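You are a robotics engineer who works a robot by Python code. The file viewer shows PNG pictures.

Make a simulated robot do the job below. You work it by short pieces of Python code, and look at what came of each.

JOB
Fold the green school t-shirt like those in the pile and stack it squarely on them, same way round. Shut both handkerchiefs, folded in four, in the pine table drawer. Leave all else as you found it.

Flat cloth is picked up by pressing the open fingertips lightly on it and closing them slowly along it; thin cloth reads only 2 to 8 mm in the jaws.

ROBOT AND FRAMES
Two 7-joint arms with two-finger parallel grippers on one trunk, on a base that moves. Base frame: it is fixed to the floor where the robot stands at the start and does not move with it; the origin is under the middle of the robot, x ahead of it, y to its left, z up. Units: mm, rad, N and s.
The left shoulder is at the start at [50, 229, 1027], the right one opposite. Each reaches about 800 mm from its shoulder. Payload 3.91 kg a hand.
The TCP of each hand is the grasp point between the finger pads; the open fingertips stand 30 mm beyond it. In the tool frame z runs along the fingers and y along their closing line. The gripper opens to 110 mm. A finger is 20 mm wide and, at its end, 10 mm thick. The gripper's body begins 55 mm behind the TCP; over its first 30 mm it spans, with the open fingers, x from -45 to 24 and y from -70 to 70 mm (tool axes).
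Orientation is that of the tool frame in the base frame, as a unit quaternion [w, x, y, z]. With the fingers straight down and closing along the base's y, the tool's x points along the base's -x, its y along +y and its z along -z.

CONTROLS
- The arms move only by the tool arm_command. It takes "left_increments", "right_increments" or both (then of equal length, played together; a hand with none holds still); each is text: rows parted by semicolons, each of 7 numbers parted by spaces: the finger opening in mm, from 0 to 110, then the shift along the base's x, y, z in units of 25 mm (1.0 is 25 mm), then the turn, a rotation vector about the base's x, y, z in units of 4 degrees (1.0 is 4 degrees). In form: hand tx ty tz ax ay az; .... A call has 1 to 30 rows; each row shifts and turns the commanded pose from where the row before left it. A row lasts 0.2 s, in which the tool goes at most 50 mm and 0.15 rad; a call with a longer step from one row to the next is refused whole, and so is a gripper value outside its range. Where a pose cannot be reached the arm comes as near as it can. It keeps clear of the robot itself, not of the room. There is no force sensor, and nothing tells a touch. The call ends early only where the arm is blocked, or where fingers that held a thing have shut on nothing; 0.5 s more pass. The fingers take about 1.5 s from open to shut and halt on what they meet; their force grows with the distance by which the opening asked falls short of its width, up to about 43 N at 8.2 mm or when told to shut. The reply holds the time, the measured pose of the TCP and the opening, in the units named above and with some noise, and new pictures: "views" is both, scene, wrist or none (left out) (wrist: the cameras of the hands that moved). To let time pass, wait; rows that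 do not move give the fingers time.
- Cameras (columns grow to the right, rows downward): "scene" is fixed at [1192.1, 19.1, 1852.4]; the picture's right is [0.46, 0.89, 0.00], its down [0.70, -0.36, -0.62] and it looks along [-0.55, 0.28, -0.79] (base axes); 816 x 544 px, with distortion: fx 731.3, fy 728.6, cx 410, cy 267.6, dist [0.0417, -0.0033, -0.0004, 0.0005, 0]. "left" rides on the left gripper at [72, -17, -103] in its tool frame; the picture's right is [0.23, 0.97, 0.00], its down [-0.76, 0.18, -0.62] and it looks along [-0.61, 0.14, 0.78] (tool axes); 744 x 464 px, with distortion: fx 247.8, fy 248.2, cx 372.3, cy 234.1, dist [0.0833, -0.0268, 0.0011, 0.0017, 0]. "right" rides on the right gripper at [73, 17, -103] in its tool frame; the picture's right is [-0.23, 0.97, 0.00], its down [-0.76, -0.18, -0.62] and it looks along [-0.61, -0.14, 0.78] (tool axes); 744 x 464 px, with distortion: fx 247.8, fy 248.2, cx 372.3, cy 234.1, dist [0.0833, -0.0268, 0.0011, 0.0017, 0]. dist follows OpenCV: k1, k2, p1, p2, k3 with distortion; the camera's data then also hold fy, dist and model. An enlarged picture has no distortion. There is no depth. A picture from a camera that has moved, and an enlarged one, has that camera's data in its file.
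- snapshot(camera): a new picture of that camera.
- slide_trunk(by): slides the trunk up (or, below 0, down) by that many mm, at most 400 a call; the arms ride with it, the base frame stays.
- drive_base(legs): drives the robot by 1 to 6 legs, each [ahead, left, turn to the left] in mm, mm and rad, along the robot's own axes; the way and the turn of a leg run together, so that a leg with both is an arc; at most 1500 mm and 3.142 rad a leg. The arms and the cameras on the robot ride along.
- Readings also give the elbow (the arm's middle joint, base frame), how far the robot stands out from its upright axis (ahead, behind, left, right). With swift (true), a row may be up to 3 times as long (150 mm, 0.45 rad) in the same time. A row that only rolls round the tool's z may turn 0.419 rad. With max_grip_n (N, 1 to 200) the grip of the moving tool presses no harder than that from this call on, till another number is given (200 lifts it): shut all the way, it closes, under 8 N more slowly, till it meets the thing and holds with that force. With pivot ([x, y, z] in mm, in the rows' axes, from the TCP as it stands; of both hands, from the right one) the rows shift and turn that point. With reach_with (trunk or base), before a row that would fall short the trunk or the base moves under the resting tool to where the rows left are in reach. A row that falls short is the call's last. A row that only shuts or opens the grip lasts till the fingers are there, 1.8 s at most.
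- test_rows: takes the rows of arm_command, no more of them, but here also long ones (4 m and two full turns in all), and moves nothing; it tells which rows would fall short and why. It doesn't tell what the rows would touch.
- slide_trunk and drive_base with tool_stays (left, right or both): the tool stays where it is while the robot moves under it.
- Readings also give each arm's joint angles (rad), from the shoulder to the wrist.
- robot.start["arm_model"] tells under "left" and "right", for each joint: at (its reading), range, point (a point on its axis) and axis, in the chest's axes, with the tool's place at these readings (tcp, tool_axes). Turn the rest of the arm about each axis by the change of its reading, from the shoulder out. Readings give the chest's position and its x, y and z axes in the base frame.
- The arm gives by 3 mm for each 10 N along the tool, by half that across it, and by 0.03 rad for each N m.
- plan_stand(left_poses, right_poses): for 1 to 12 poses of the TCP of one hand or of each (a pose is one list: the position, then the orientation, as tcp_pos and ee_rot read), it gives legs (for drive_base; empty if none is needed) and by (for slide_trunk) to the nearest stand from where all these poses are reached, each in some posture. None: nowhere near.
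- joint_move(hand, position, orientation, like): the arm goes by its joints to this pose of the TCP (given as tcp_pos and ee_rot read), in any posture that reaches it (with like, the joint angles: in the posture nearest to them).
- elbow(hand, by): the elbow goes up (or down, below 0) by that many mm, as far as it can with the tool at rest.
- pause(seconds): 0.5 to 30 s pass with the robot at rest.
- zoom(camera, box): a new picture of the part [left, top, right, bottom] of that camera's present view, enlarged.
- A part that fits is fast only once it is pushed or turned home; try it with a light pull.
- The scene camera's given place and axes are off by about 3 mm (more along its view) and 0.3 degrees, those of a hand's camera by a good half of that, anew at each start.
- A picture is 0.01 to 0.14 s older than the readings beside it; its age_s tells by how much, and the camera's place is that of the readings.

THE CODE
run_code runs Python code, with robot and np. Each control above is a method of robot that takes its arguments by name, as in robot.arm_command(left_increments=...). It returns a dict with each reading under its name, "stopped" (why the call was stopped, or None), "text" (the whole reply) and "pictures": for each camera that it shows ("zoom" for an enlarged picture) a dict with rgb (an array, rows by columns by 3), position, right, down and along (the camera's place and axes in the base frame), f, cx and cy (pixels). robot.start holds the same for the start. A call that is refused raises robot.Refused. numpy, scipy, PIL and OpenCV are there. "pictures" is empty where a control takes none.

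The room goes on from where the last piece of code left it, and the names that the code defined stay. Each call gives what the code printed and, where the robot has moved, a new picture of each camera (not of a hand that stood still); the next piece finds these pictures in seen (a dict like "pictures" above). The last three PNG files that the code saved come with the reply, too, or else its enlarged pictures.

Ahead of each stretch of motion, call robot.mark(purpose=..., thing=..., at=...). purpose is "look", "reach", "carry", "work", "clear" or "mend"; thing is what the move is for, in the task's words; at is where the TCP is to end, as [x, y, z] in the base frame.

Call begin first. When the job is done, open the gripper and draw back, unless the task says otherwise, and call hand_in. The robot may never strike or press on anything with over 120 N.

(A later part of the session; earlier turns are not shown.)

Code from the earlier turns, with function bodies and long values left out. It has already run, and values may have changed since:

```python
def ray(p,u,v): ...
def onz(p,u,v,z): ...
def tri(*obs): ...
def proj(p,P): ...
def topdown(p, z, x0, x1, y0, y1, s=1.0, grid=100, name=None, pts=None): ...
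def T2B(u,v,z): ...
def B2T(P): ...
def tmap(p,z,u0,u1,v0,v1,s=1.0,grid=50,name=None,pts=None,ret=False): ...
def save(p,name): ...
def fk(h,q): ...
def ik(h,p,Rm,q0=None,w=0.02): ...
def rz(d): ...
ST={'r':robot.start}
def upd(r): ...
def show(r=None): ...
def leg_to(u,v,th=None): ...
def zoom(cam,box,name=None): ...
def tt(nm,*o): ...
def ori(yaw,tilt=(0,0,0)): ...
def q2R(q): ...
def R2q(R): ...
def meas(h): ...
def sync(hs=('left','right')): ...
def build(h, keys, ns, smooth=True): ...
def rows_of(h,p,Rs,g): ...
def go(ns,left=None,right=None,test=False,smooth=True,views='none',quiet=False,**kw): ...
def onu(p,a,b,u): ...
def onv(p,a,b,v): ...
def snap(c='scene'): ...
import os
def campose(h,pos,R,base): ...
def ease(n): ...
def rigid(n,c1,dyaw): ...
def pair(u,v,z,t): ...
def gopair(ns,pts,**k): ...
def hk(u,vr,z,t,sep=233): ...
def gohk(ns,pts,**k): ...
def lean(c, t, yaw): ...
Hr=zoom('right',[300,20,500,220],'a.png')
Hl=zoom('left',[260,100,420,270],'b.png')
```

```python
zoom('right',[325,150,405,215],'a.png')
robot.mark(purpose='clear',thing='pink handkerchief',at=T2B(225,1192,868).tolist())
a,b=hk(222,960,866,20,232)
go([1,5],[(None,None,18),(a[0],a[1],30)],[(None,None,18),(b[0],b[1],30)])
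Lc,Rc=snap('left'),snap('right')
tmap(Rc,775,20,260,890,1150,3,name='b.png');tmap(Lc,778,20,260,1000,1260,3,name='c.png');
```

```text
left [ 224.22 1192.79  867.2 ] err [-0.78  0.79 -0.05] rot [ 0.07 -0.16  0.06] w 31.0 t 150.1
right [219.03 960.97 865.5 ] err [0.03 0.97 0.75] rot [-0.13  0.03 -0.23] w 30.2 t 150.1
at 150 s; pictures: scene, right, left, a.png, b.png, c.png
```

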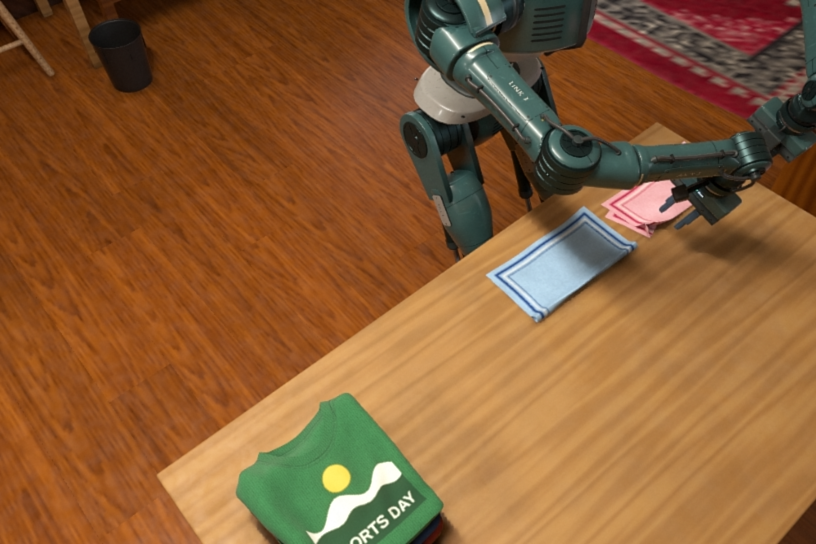

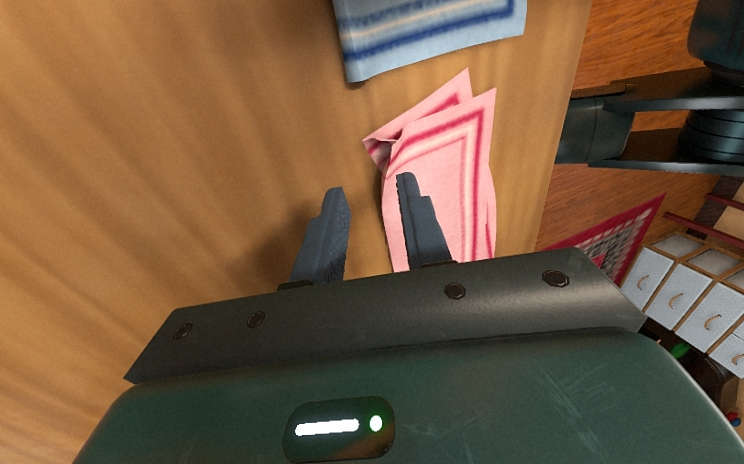

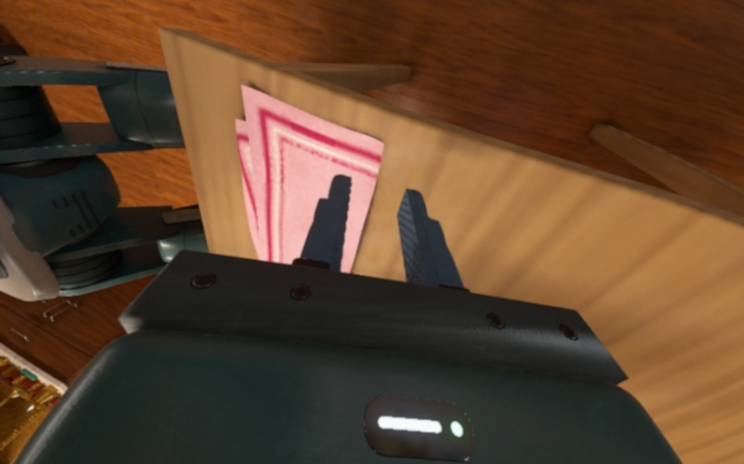

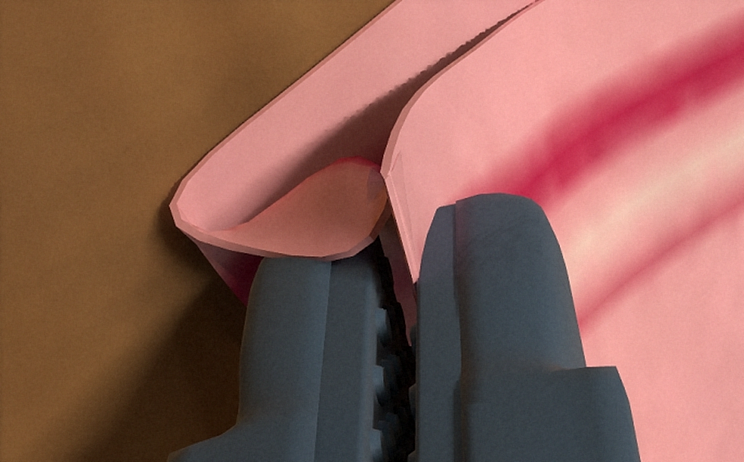

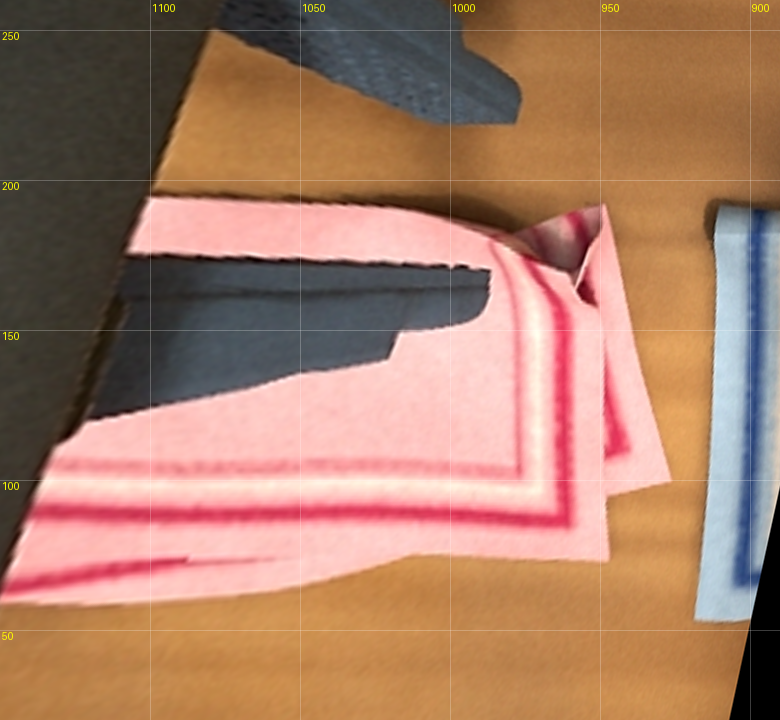

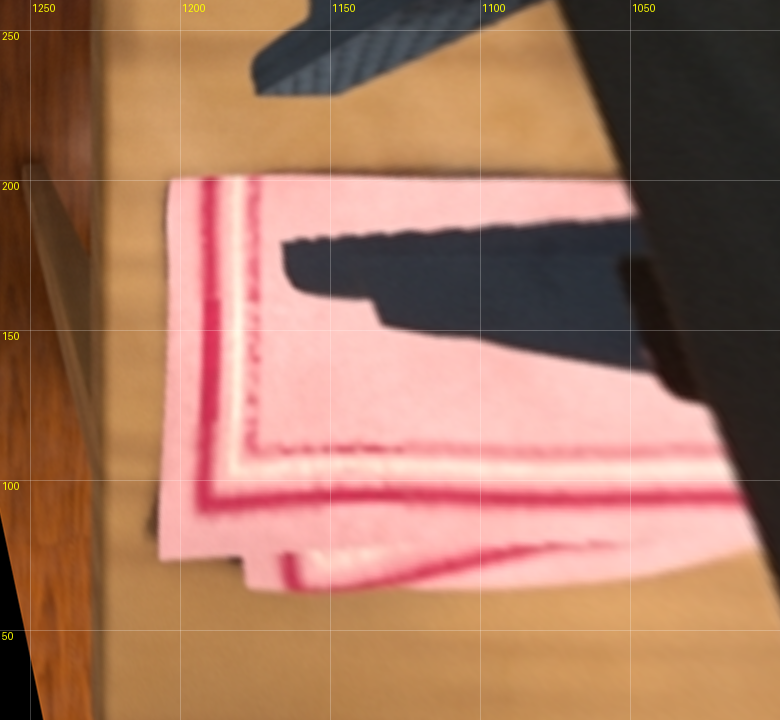

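```python
robot.mark(purpose='mend',thing='pink handkerchief',at=T2B(98,1201,806).tolist())
Lk=[((99,1201,833),ori(-90),30)];Rk=[((74,970,830),ori(0),27)]
r=go([16],Lk,Rk,test=True)
if 'every row' in r['text']:
    go([16],Lk,Rk)
    Lc,Rc=zoom('left',[220,80,520,270]),zoom('right',[220,80,560,292])
    tmap(Rc,775,30,170,900,1100,5,name='b.png',grid=20,pts=[(64,956.5),(84,956.5),(64,983.5),(84,983.5)]);tmap(Lc,777.5,30,190,1110,1240,5,name='c.png',grid=20,pts=[(84,1191),(114,1191),(84,1211),(114,1211)]);
```

```text
every row is in reach
left [  99.07 1201.42  832.4 ] err [ 0.07  0.42 -0.6 ] rot [0.09 0.07 0.11] w 31.0 t 153.7
right [ 74.58 971.06 830.7 ] err [0.58 1.06 0.7 ] rot [-0.11  0.01  0.02] w 27.4 t 153.7
at 154 s; pictures: scene, right, left, b.png, c.png
```

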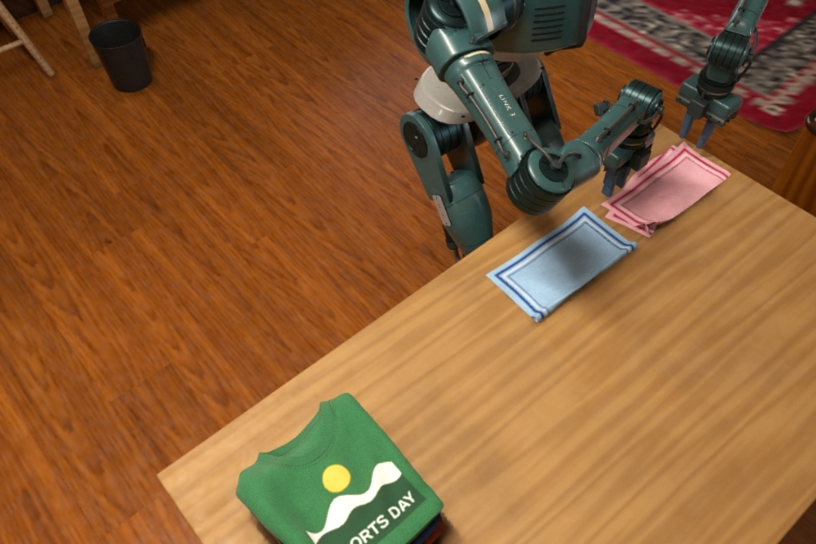

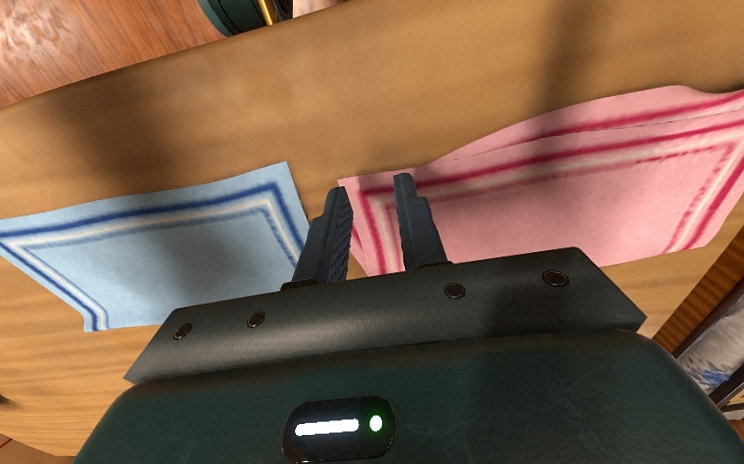

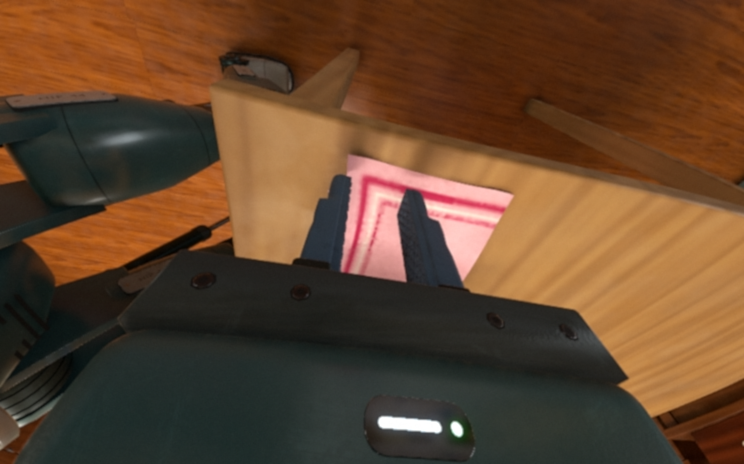

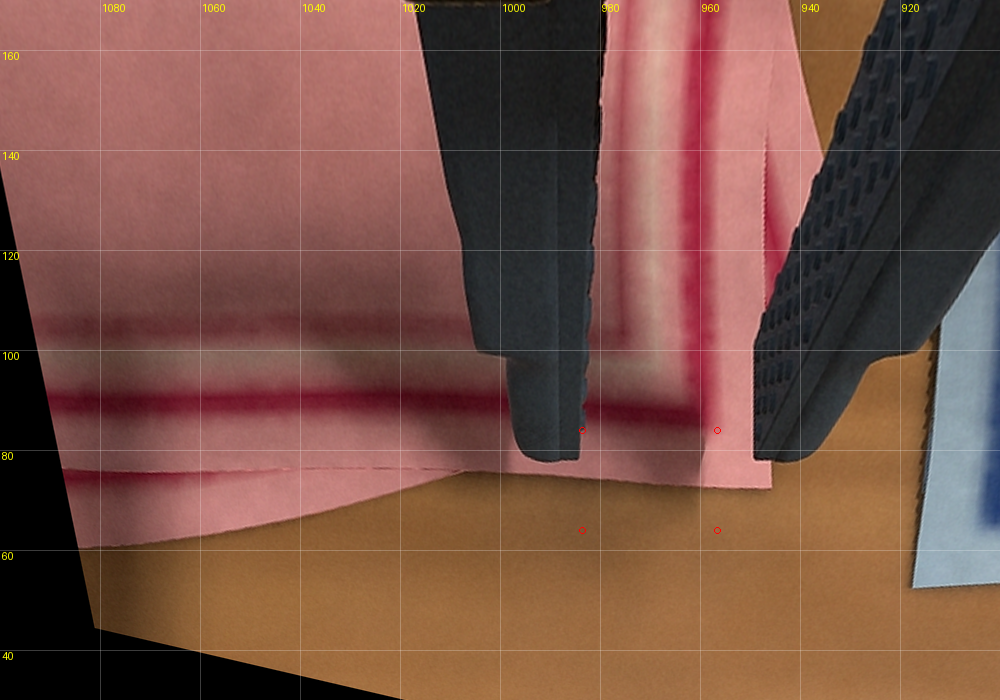

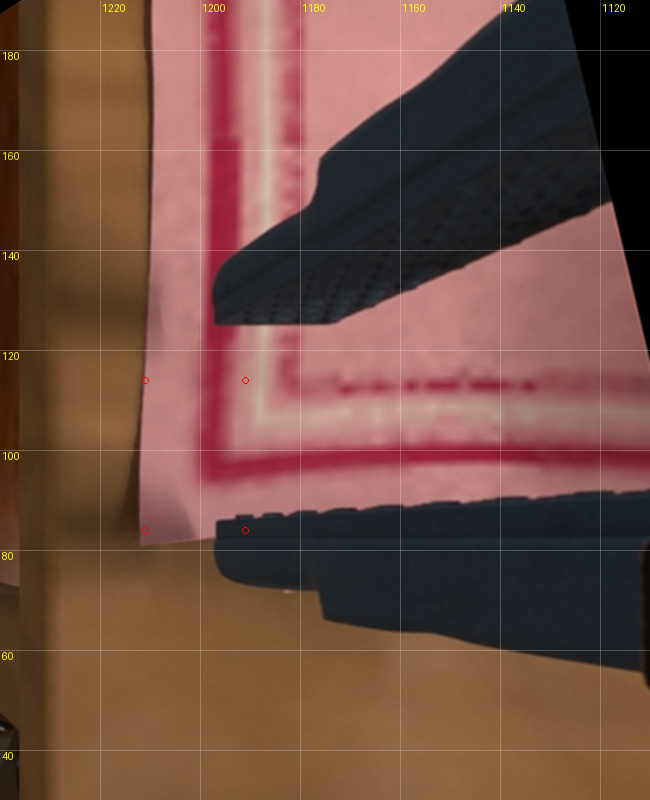

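```python
go([4],[((103,1205,803.3),)],[((74,967,801),)])
go([7,1],[((117,1205,803.3),None,0),(None,)],[((74,979,801),None,0),(None,)],smooth=False)
zoom('right',[280,110,480,270],'a.png');zoom('left',[270,110,470,270],'b.png');
```

```text
left [ 102.65 1205.19  805.1 ] err [-0.35  0.19  1.8 ] rot [ 0.07 -0.09  0.11] w 28.1 t 155.1
right [ 73.85 968.04 804.3 ] err [-0.15  1.04  3.3 ] rot [ 0.21 -0.14  0.13] w 27.2 t 155.1
left [ 115.48 1205.49  805.4 ] err [-1.52  0.49  2.1 ] rot [-0.34 -0.12  0.11] w 1.7 t 156.9
right [ 74.09 979.3  804.3 ] err [0.09 0.3  3.3 ] rot [-0.13 -0.1  -0.09] w 0.0 t 156.9
at 157 s; pictures: scene, right, left, a.png, b.png
```

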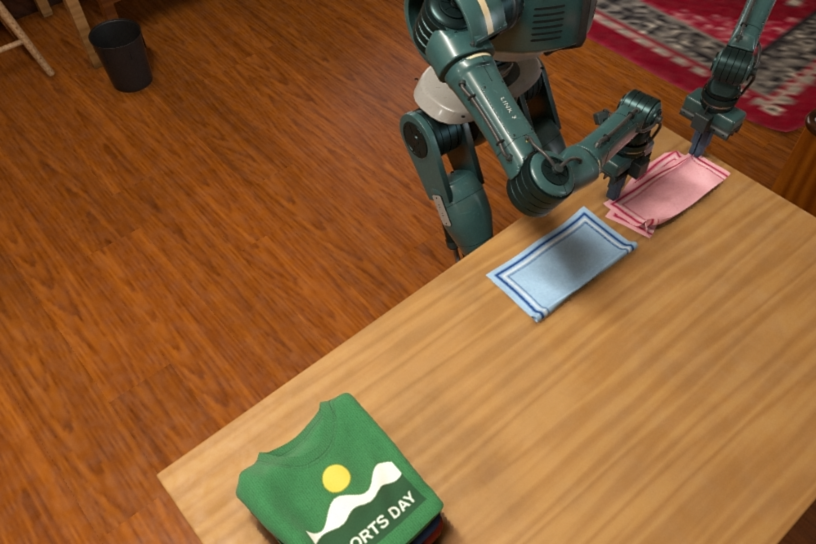

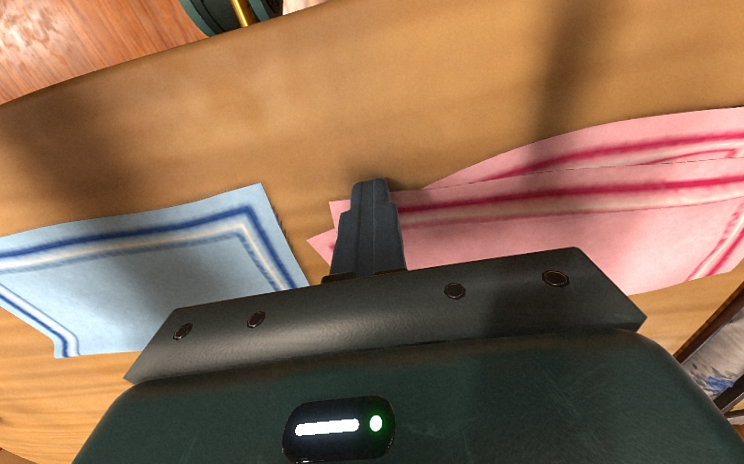

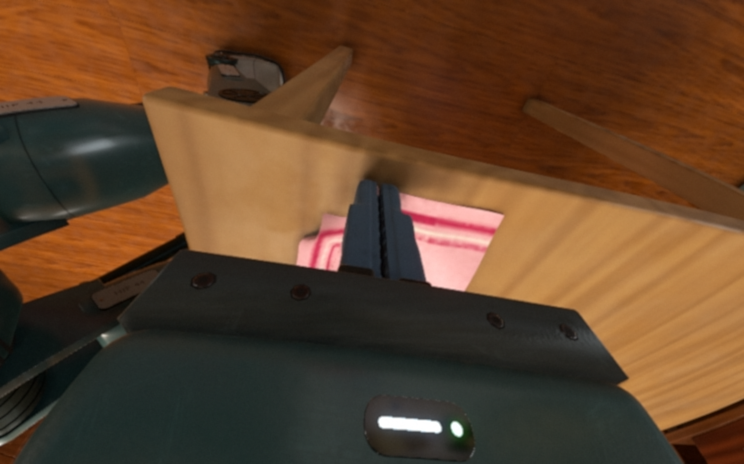

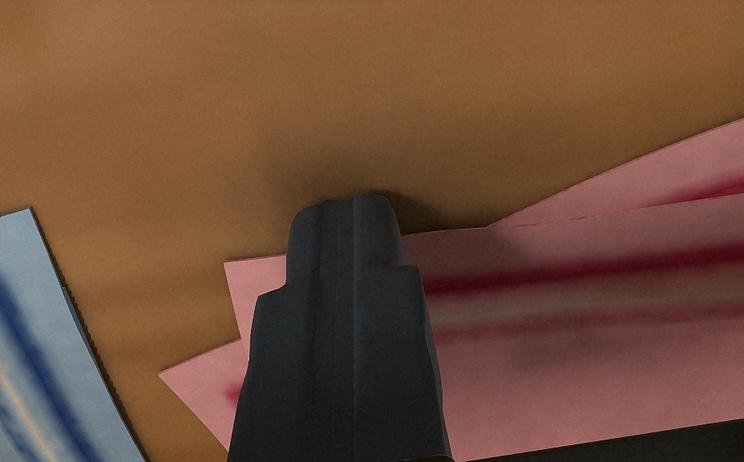

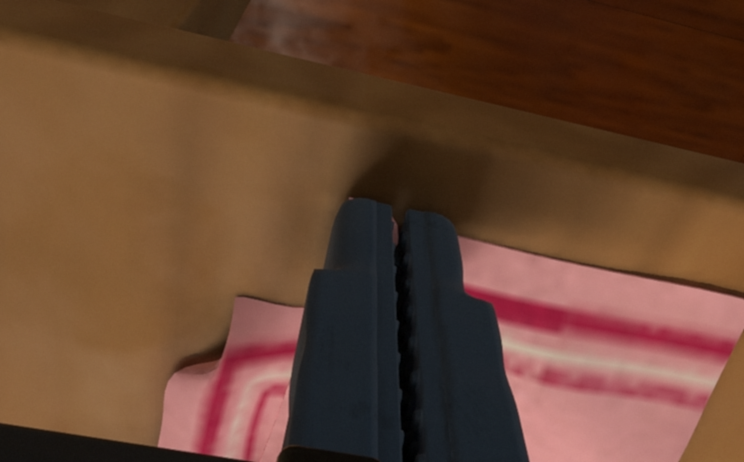

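```python
go([2,4],None,[((75,979,816),None,0),((81,976,826),None,34)])
Rc=zoom('right',[220,80,620,330])
tmap(Rc,775,30,210,900,1100,5,name='b.png',grid=20);
```

```text
right [ 81.05 976.59 827.3 ] err [0.05 0.59 1.3 ] rot [-0.13 -0.1   0.02] w 34.2 t 158.5
at 159 s; pictures: scene, right, b.png
```

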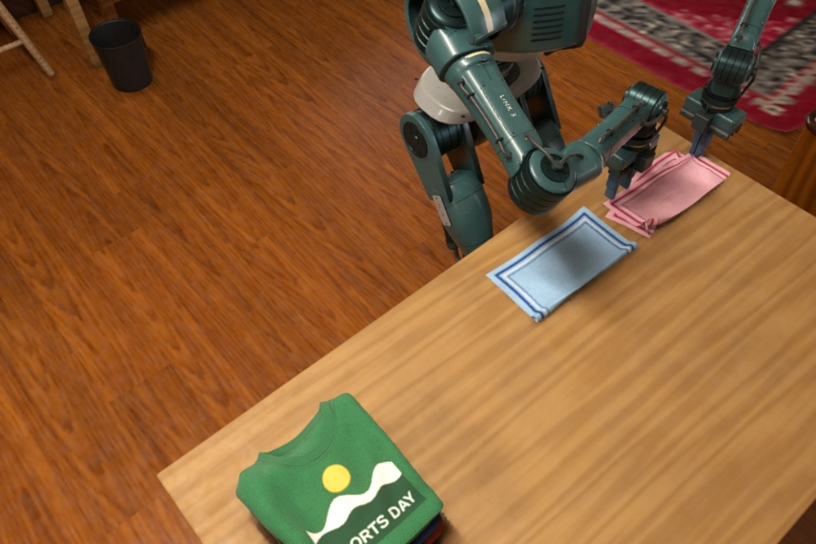

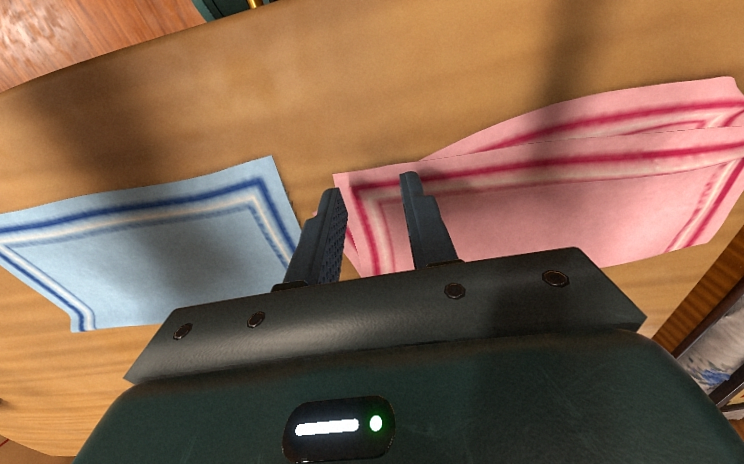

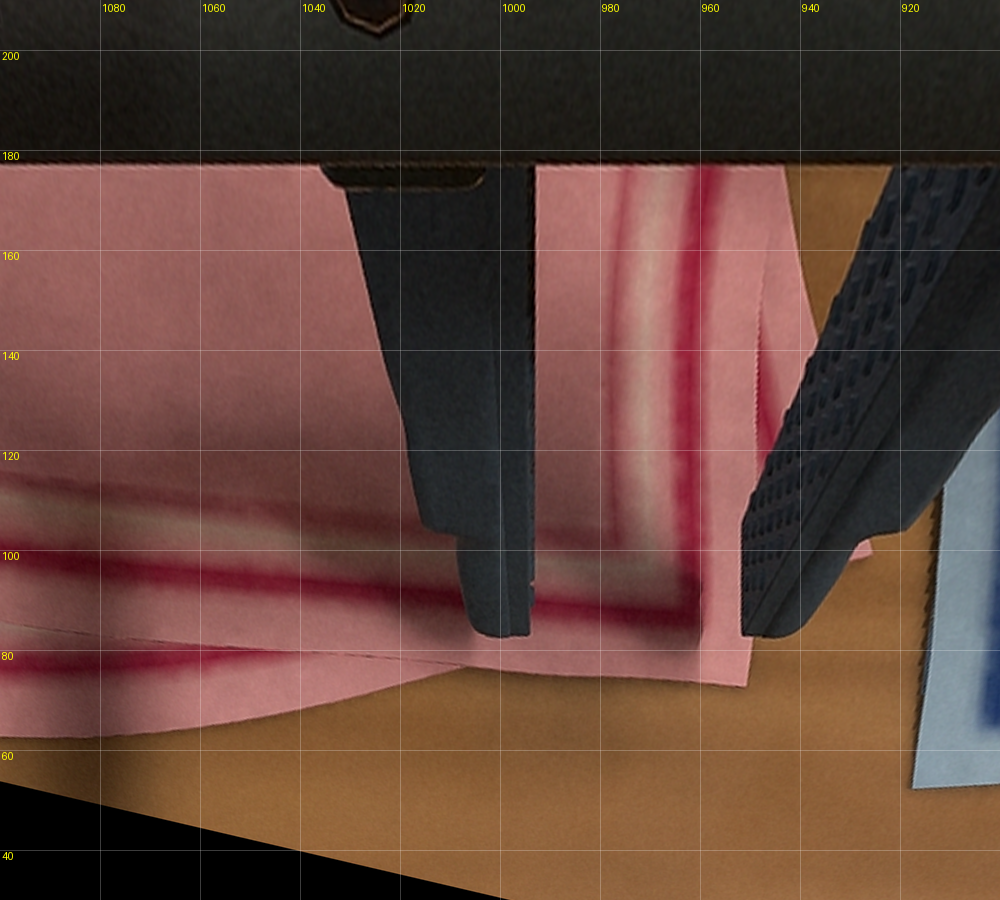

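```python
Rt=ori(0,(1.5,0,0))
go([4],None,[((79,976,800),Rt,27)])
go([7,1],None,[((79,987,800),None,0),(None,)],smooth=False)
zoom('right',[280,110,480,270],'a.png');
```

```text
right [ 78.79 977.03 804.2 ] err [-0.21  1.03  4.2 ] rot [-0.25 -0.15 -0.1 ] w 27.2 t 159.7
right [ 78.85 987.51 804.2 ] err [-0.15  0.51  4.2 ] rot [-0.05 -0.4   0.01] w 1.7 t 161.4
at 162 s; pictures: scene, right, a.png
```

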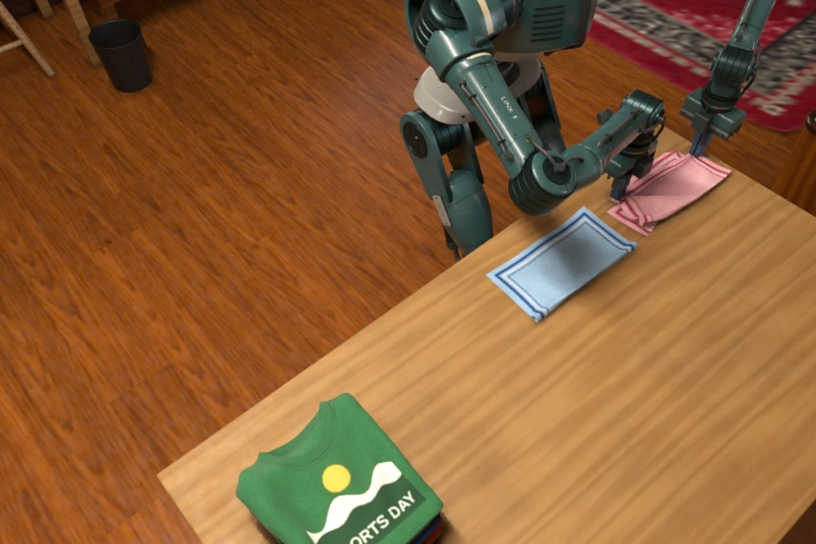

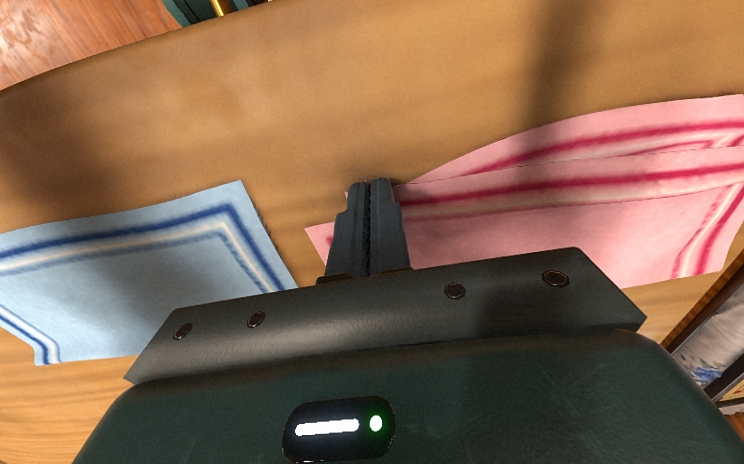

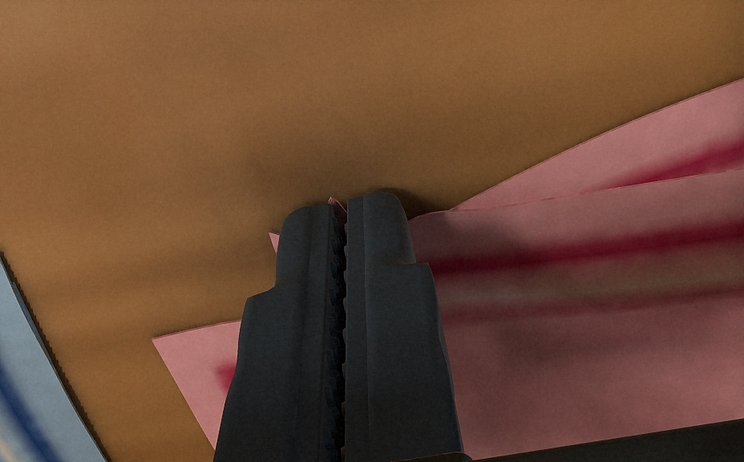

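```python
def cor(u,h,ang,vr=987,sep=218):
    # right fingertips at u, h above the table; the sheet leaves the hands at ang (0 flat away, 90 straight down)
    a=np.radians(ang)
    return ((u+9+27*np.cos(a),vr+sep,804+h+2-27*np.sin(a)),),((u,vr,804+h),)
def gocor(ns,pts,**k):
    K=[cor(*p) for p in pts];return go(ns,[a for a,b in K],[b for a,b in K],**k)
robot.mark(purpose='mend',thing='pink handkerchief',at=T2B(89,1205,1058).tolist())
gocor([7,8],[(115,125,70),(80,280,90)],test=True)
gocor([7,8],[(115,125,70),(80,280,90)])
zoom('scene',[560,0,816,230],'a.png');
```

```text
every row is in reach
left [  88.53 1205.5  1058.6 ] err [-0.47  0.5  -0.4 ] rot [-0.16  0.02 -0.3 ] w 1.7 t 164.9
right [  79.23  988.24 1085.1 ] err [-0.77  1.24  1.1 ] rot [-0.25 -0.15  0.25] w 1.7 t 164.9
at 165 s; pictures: scene, right, left, a.png
```

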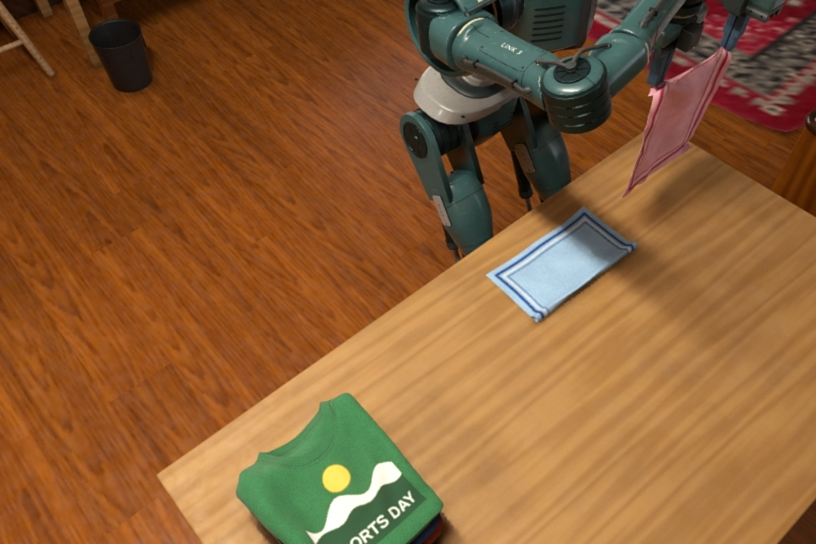

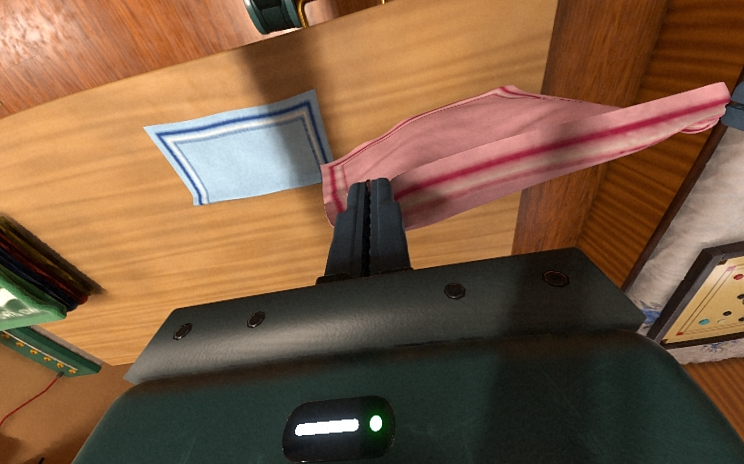

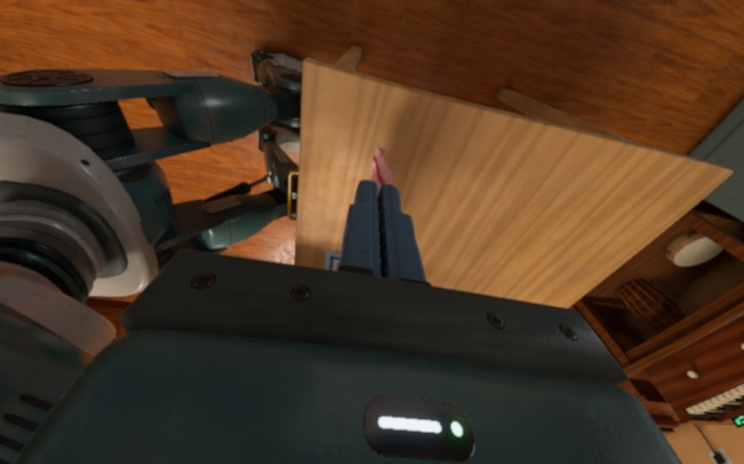

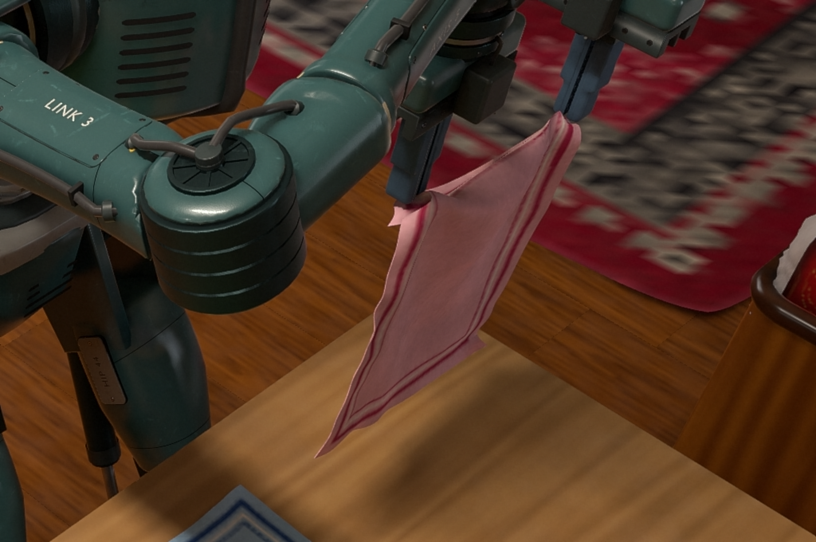

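```python
gocor([4,8],[(88,250,90),(208,128,90)])
Z=zoom('scene',[570,60,790,260],'a.png');Rc=snap('right');Lc=snap('left')
tmap(Rc,775,20,260,900,1260,2.5,name='b.png');tmap(Lc,777,20,260,900,1260,2.5,name='c.png');
```

```text
left [ 216.84 1205.27  906.7 ] err [-0.16  0.27 -0.3 ] rot [-0.02 -0.16 -0.05] w 1.7 t 169.2
right [207.1 987.5 932.8] err [-0.9  0.5  0.8] rot [-0.12 -0.05  0.13] w 1.7 t 169.2
at 169 s; pictures: scene, right, left, a.png, b.png, c.png
```

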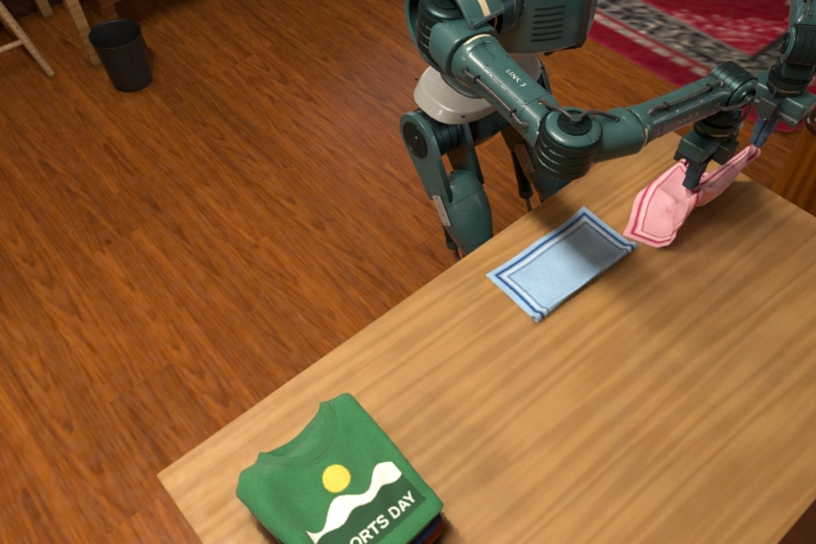

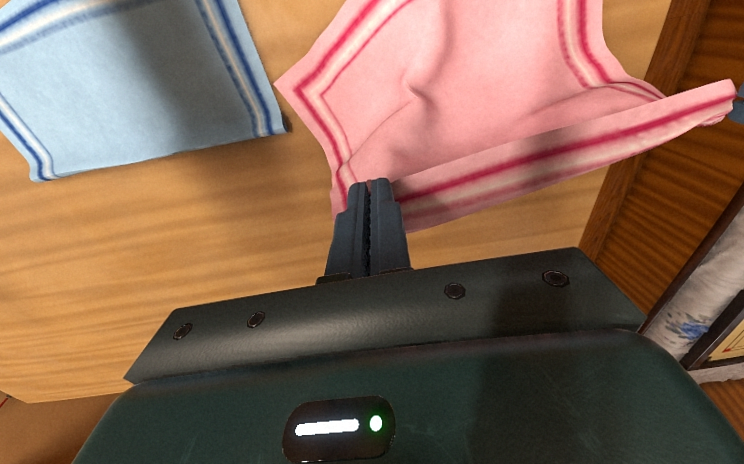

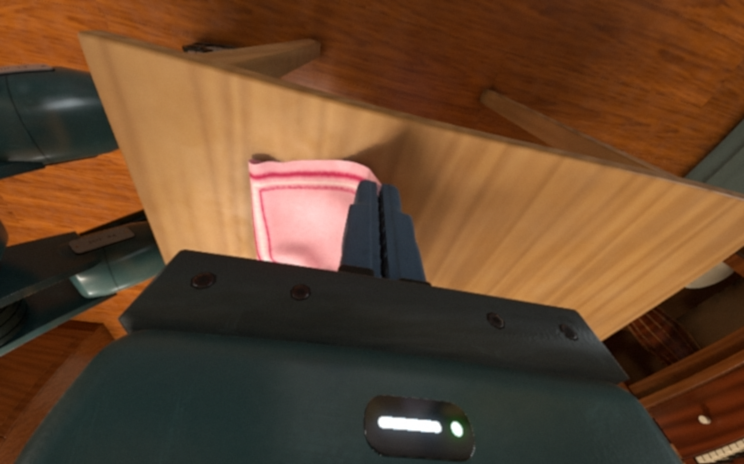

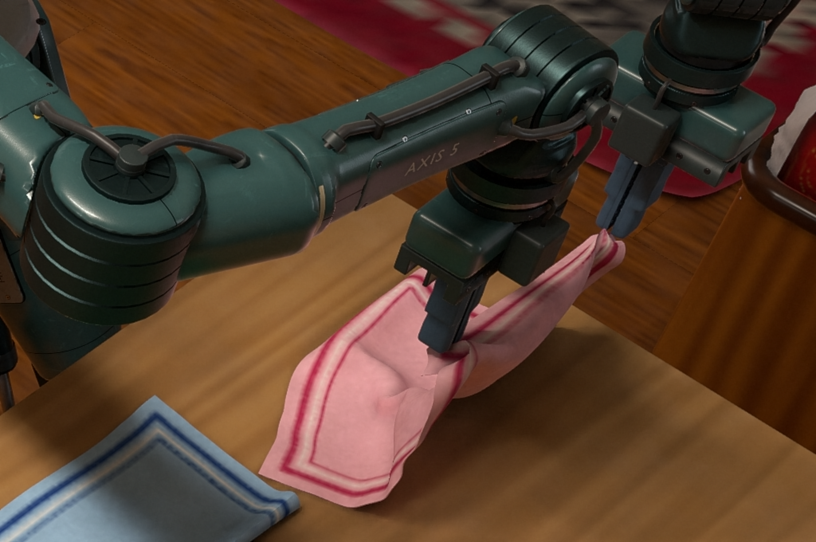

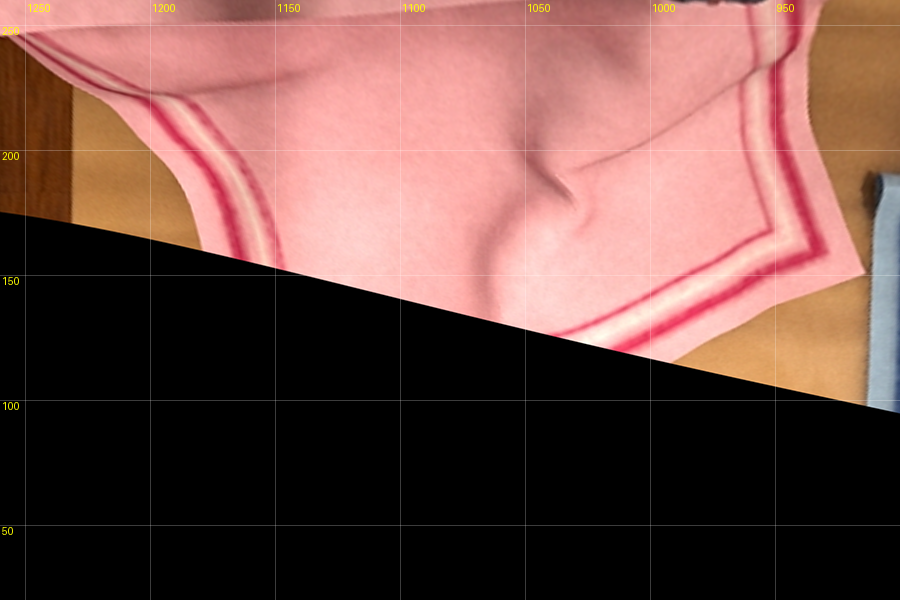

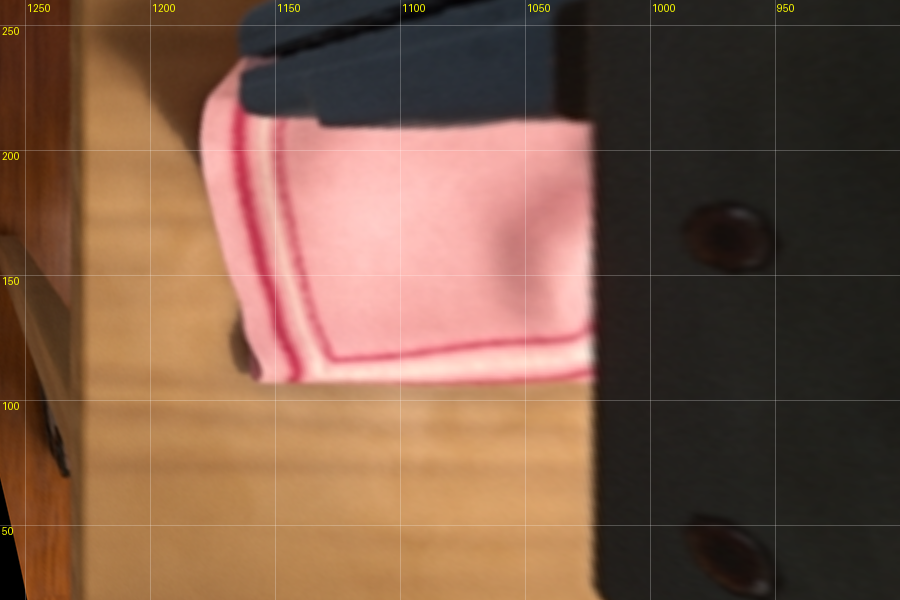

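```python
zoom('right',[260,40,460,240],'a.png');zoom('scene',[615,150,735,255],'b.png');zoom('left',[230,130,410,280],'c.png')
print(sorted(os.listdir('pics'))[-20:])
```

```text
['190_scene.json', '190_scene.png', '192_zoom.json', '192_zoom.png', '193_right.json', '193_right.png', '194_left.json', '194_left.png', '195_left.json', '195_left.png', '195_right.json', '195_right.png', '195_scene.json', '195_scene.png', '196_zoom.json', '196_zoom.png', '197_zoom.json', '197_zoom.png', '198_zoom.json', '198_zoom.png']
at 169 s; pictures: a.png, b.png, c.png
```

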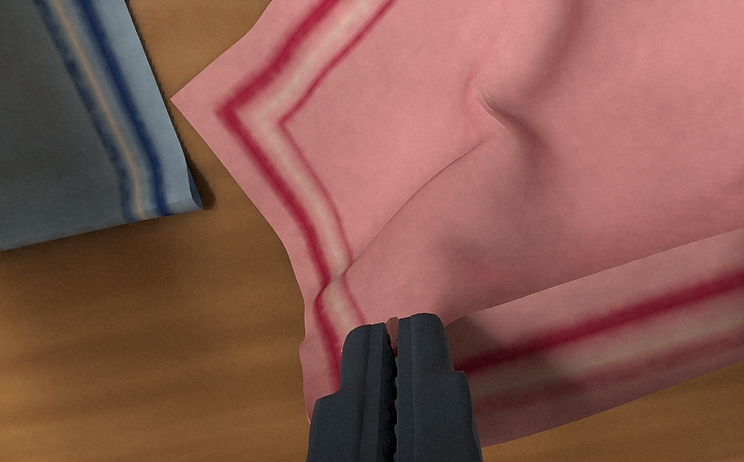

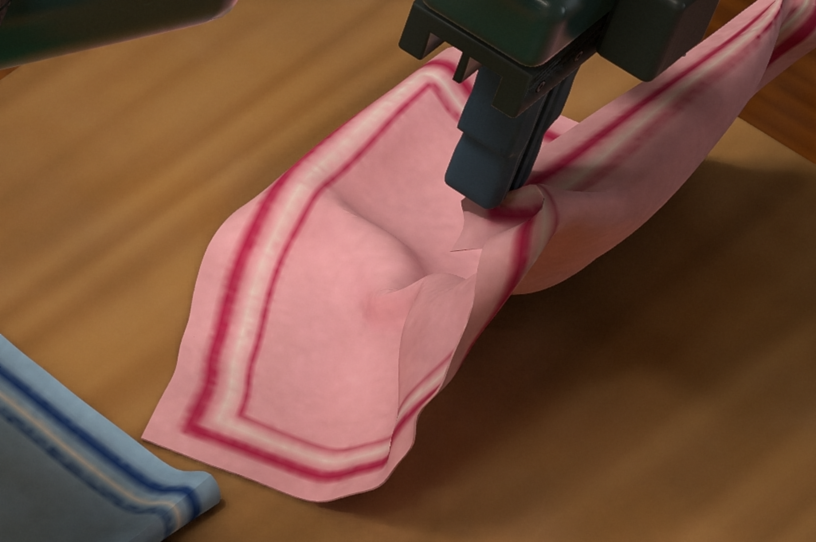

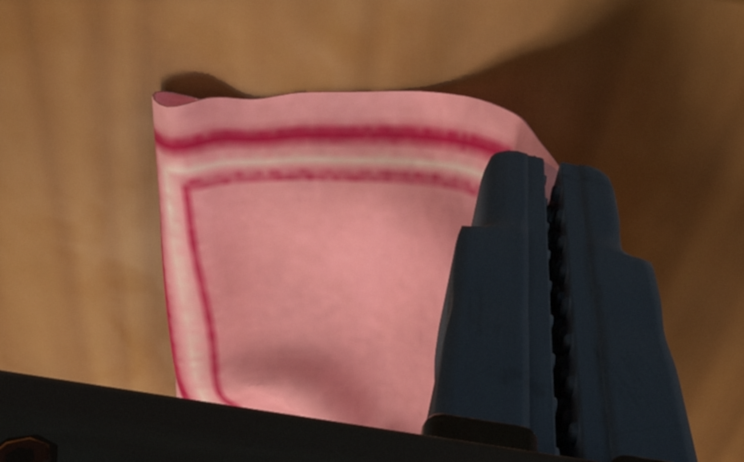

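```python
gocor([9],[(325,128,80)],test=True)
gocor([9],[(325,128,80)])
Z=zoom('scene',[596,90,816,290],'a.png');Rc=snap('right');Lc=snap('left')
tmap(Z,775,100,400,880,1260,2.2,name='b.png');tmap(Lc,777,100,400,880,1260,2.2,name='c.png');
```

```text
every row is in reach
left [ 338.62 1205.27  906.9 ] err [-0.07  0.27 -0.51] rot [-0.32  0.04 -0.05] w 1.7 t 171.5
right [324.42 988.16 932.8 ] err [-0.58  1.16  0.8 ] rot [0.13 0.15 0.25] w 1.7 t 171.5
at 172 s; pictures: scene, right, left, a.png, b.png, c.png
```

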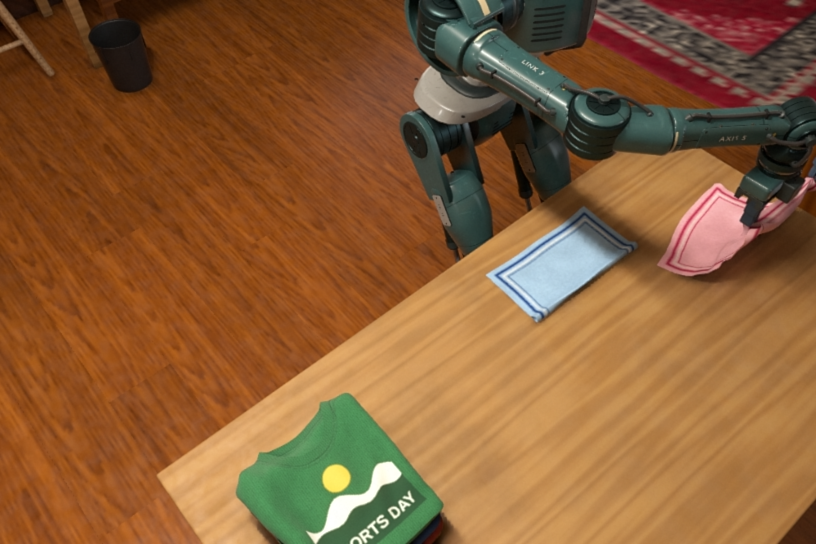

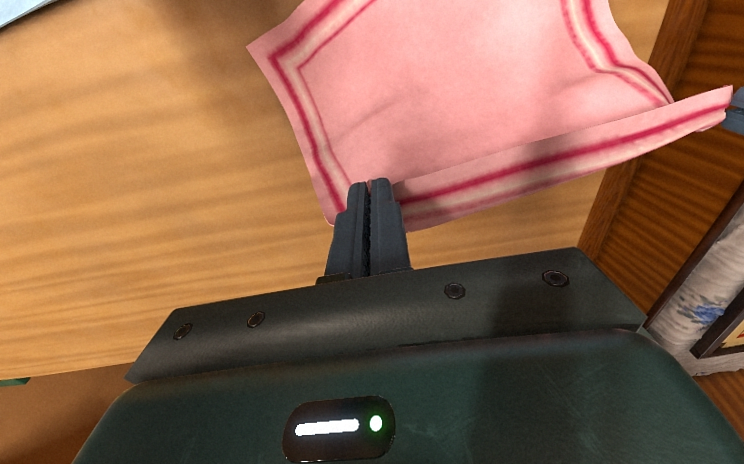

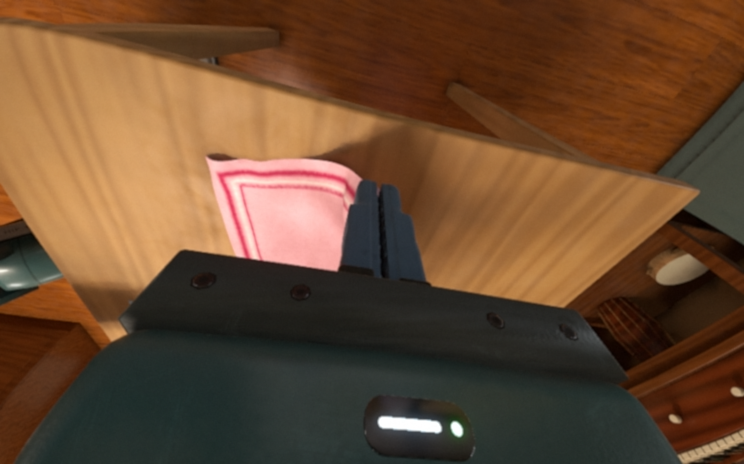

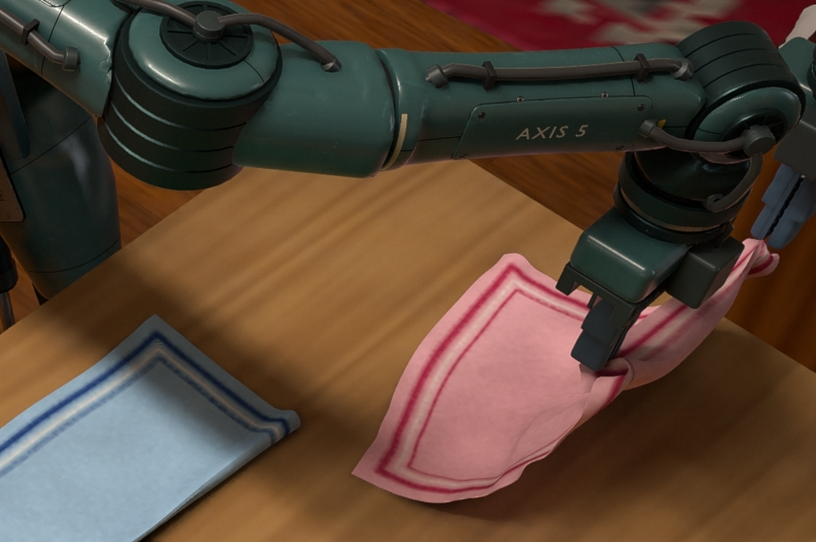

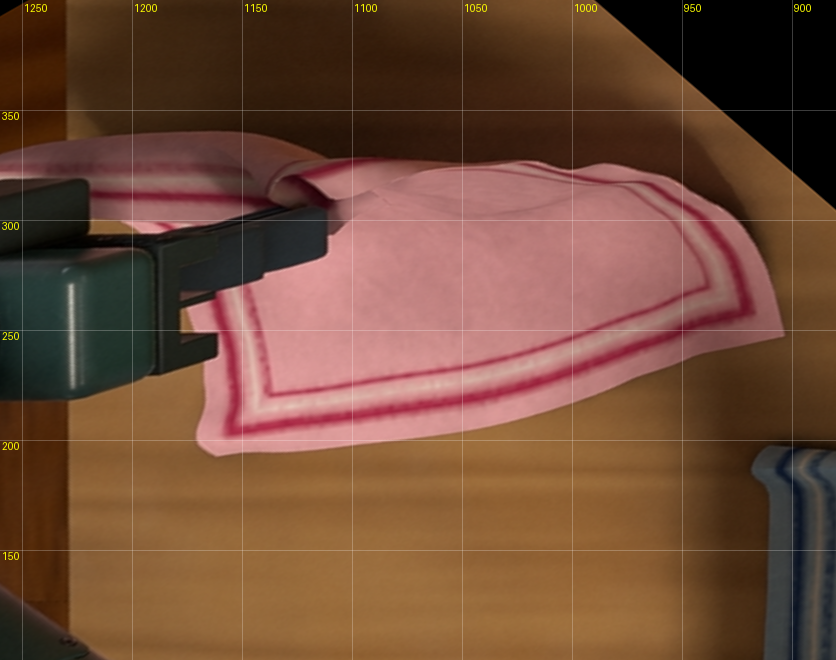

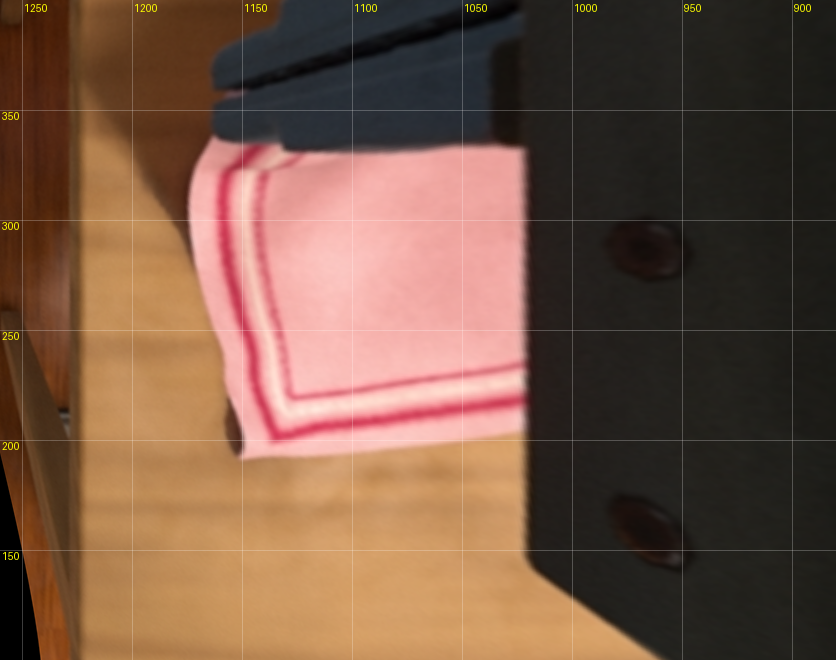

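```python
robot.mark(purpose='work',thing='pink handkerchief',at=T2B(232,1160,815).tolist())
OLy=ori(-90+12.5);ORy=ori(12.5,(1,0,0))
Lk=[((326,1184,806+96),OLy),((290,1173,806+56),),((250,1164,806+22),)]
Rk=[((348,966,804+110),ORy),((303,955,804+68),),((260,945,804+24),)]
go([5,4,5],Lk,Rk,test=True)
go([5,4,5],Lk,Rk)
Z=zoom('scene',[596,110,816,310],'a.png');Rc=snap('right');Lc=snap('left')
tmap(Rc,775,130,400,880,1260,2.2,name='b.png');tmap(Lc,777,130,400,880,1260,2.2,name='c.png');
```

```text
every row is in reach
left [ 249.65 1164.25  827.9 ] err [-0.35  0.25 -0.1 ] rot [ 0.24 -0.08 -0.04] w 1.7 t 174.7
right [259.26 944.81 829.4 ] err [-0.74 -0.19  1.4 ] rot [ 0.03 -0.35 -0.27] w 1.7 t 174.7
at 175 s; pictures: scene, right, left, a.png, b.png, c.png
```

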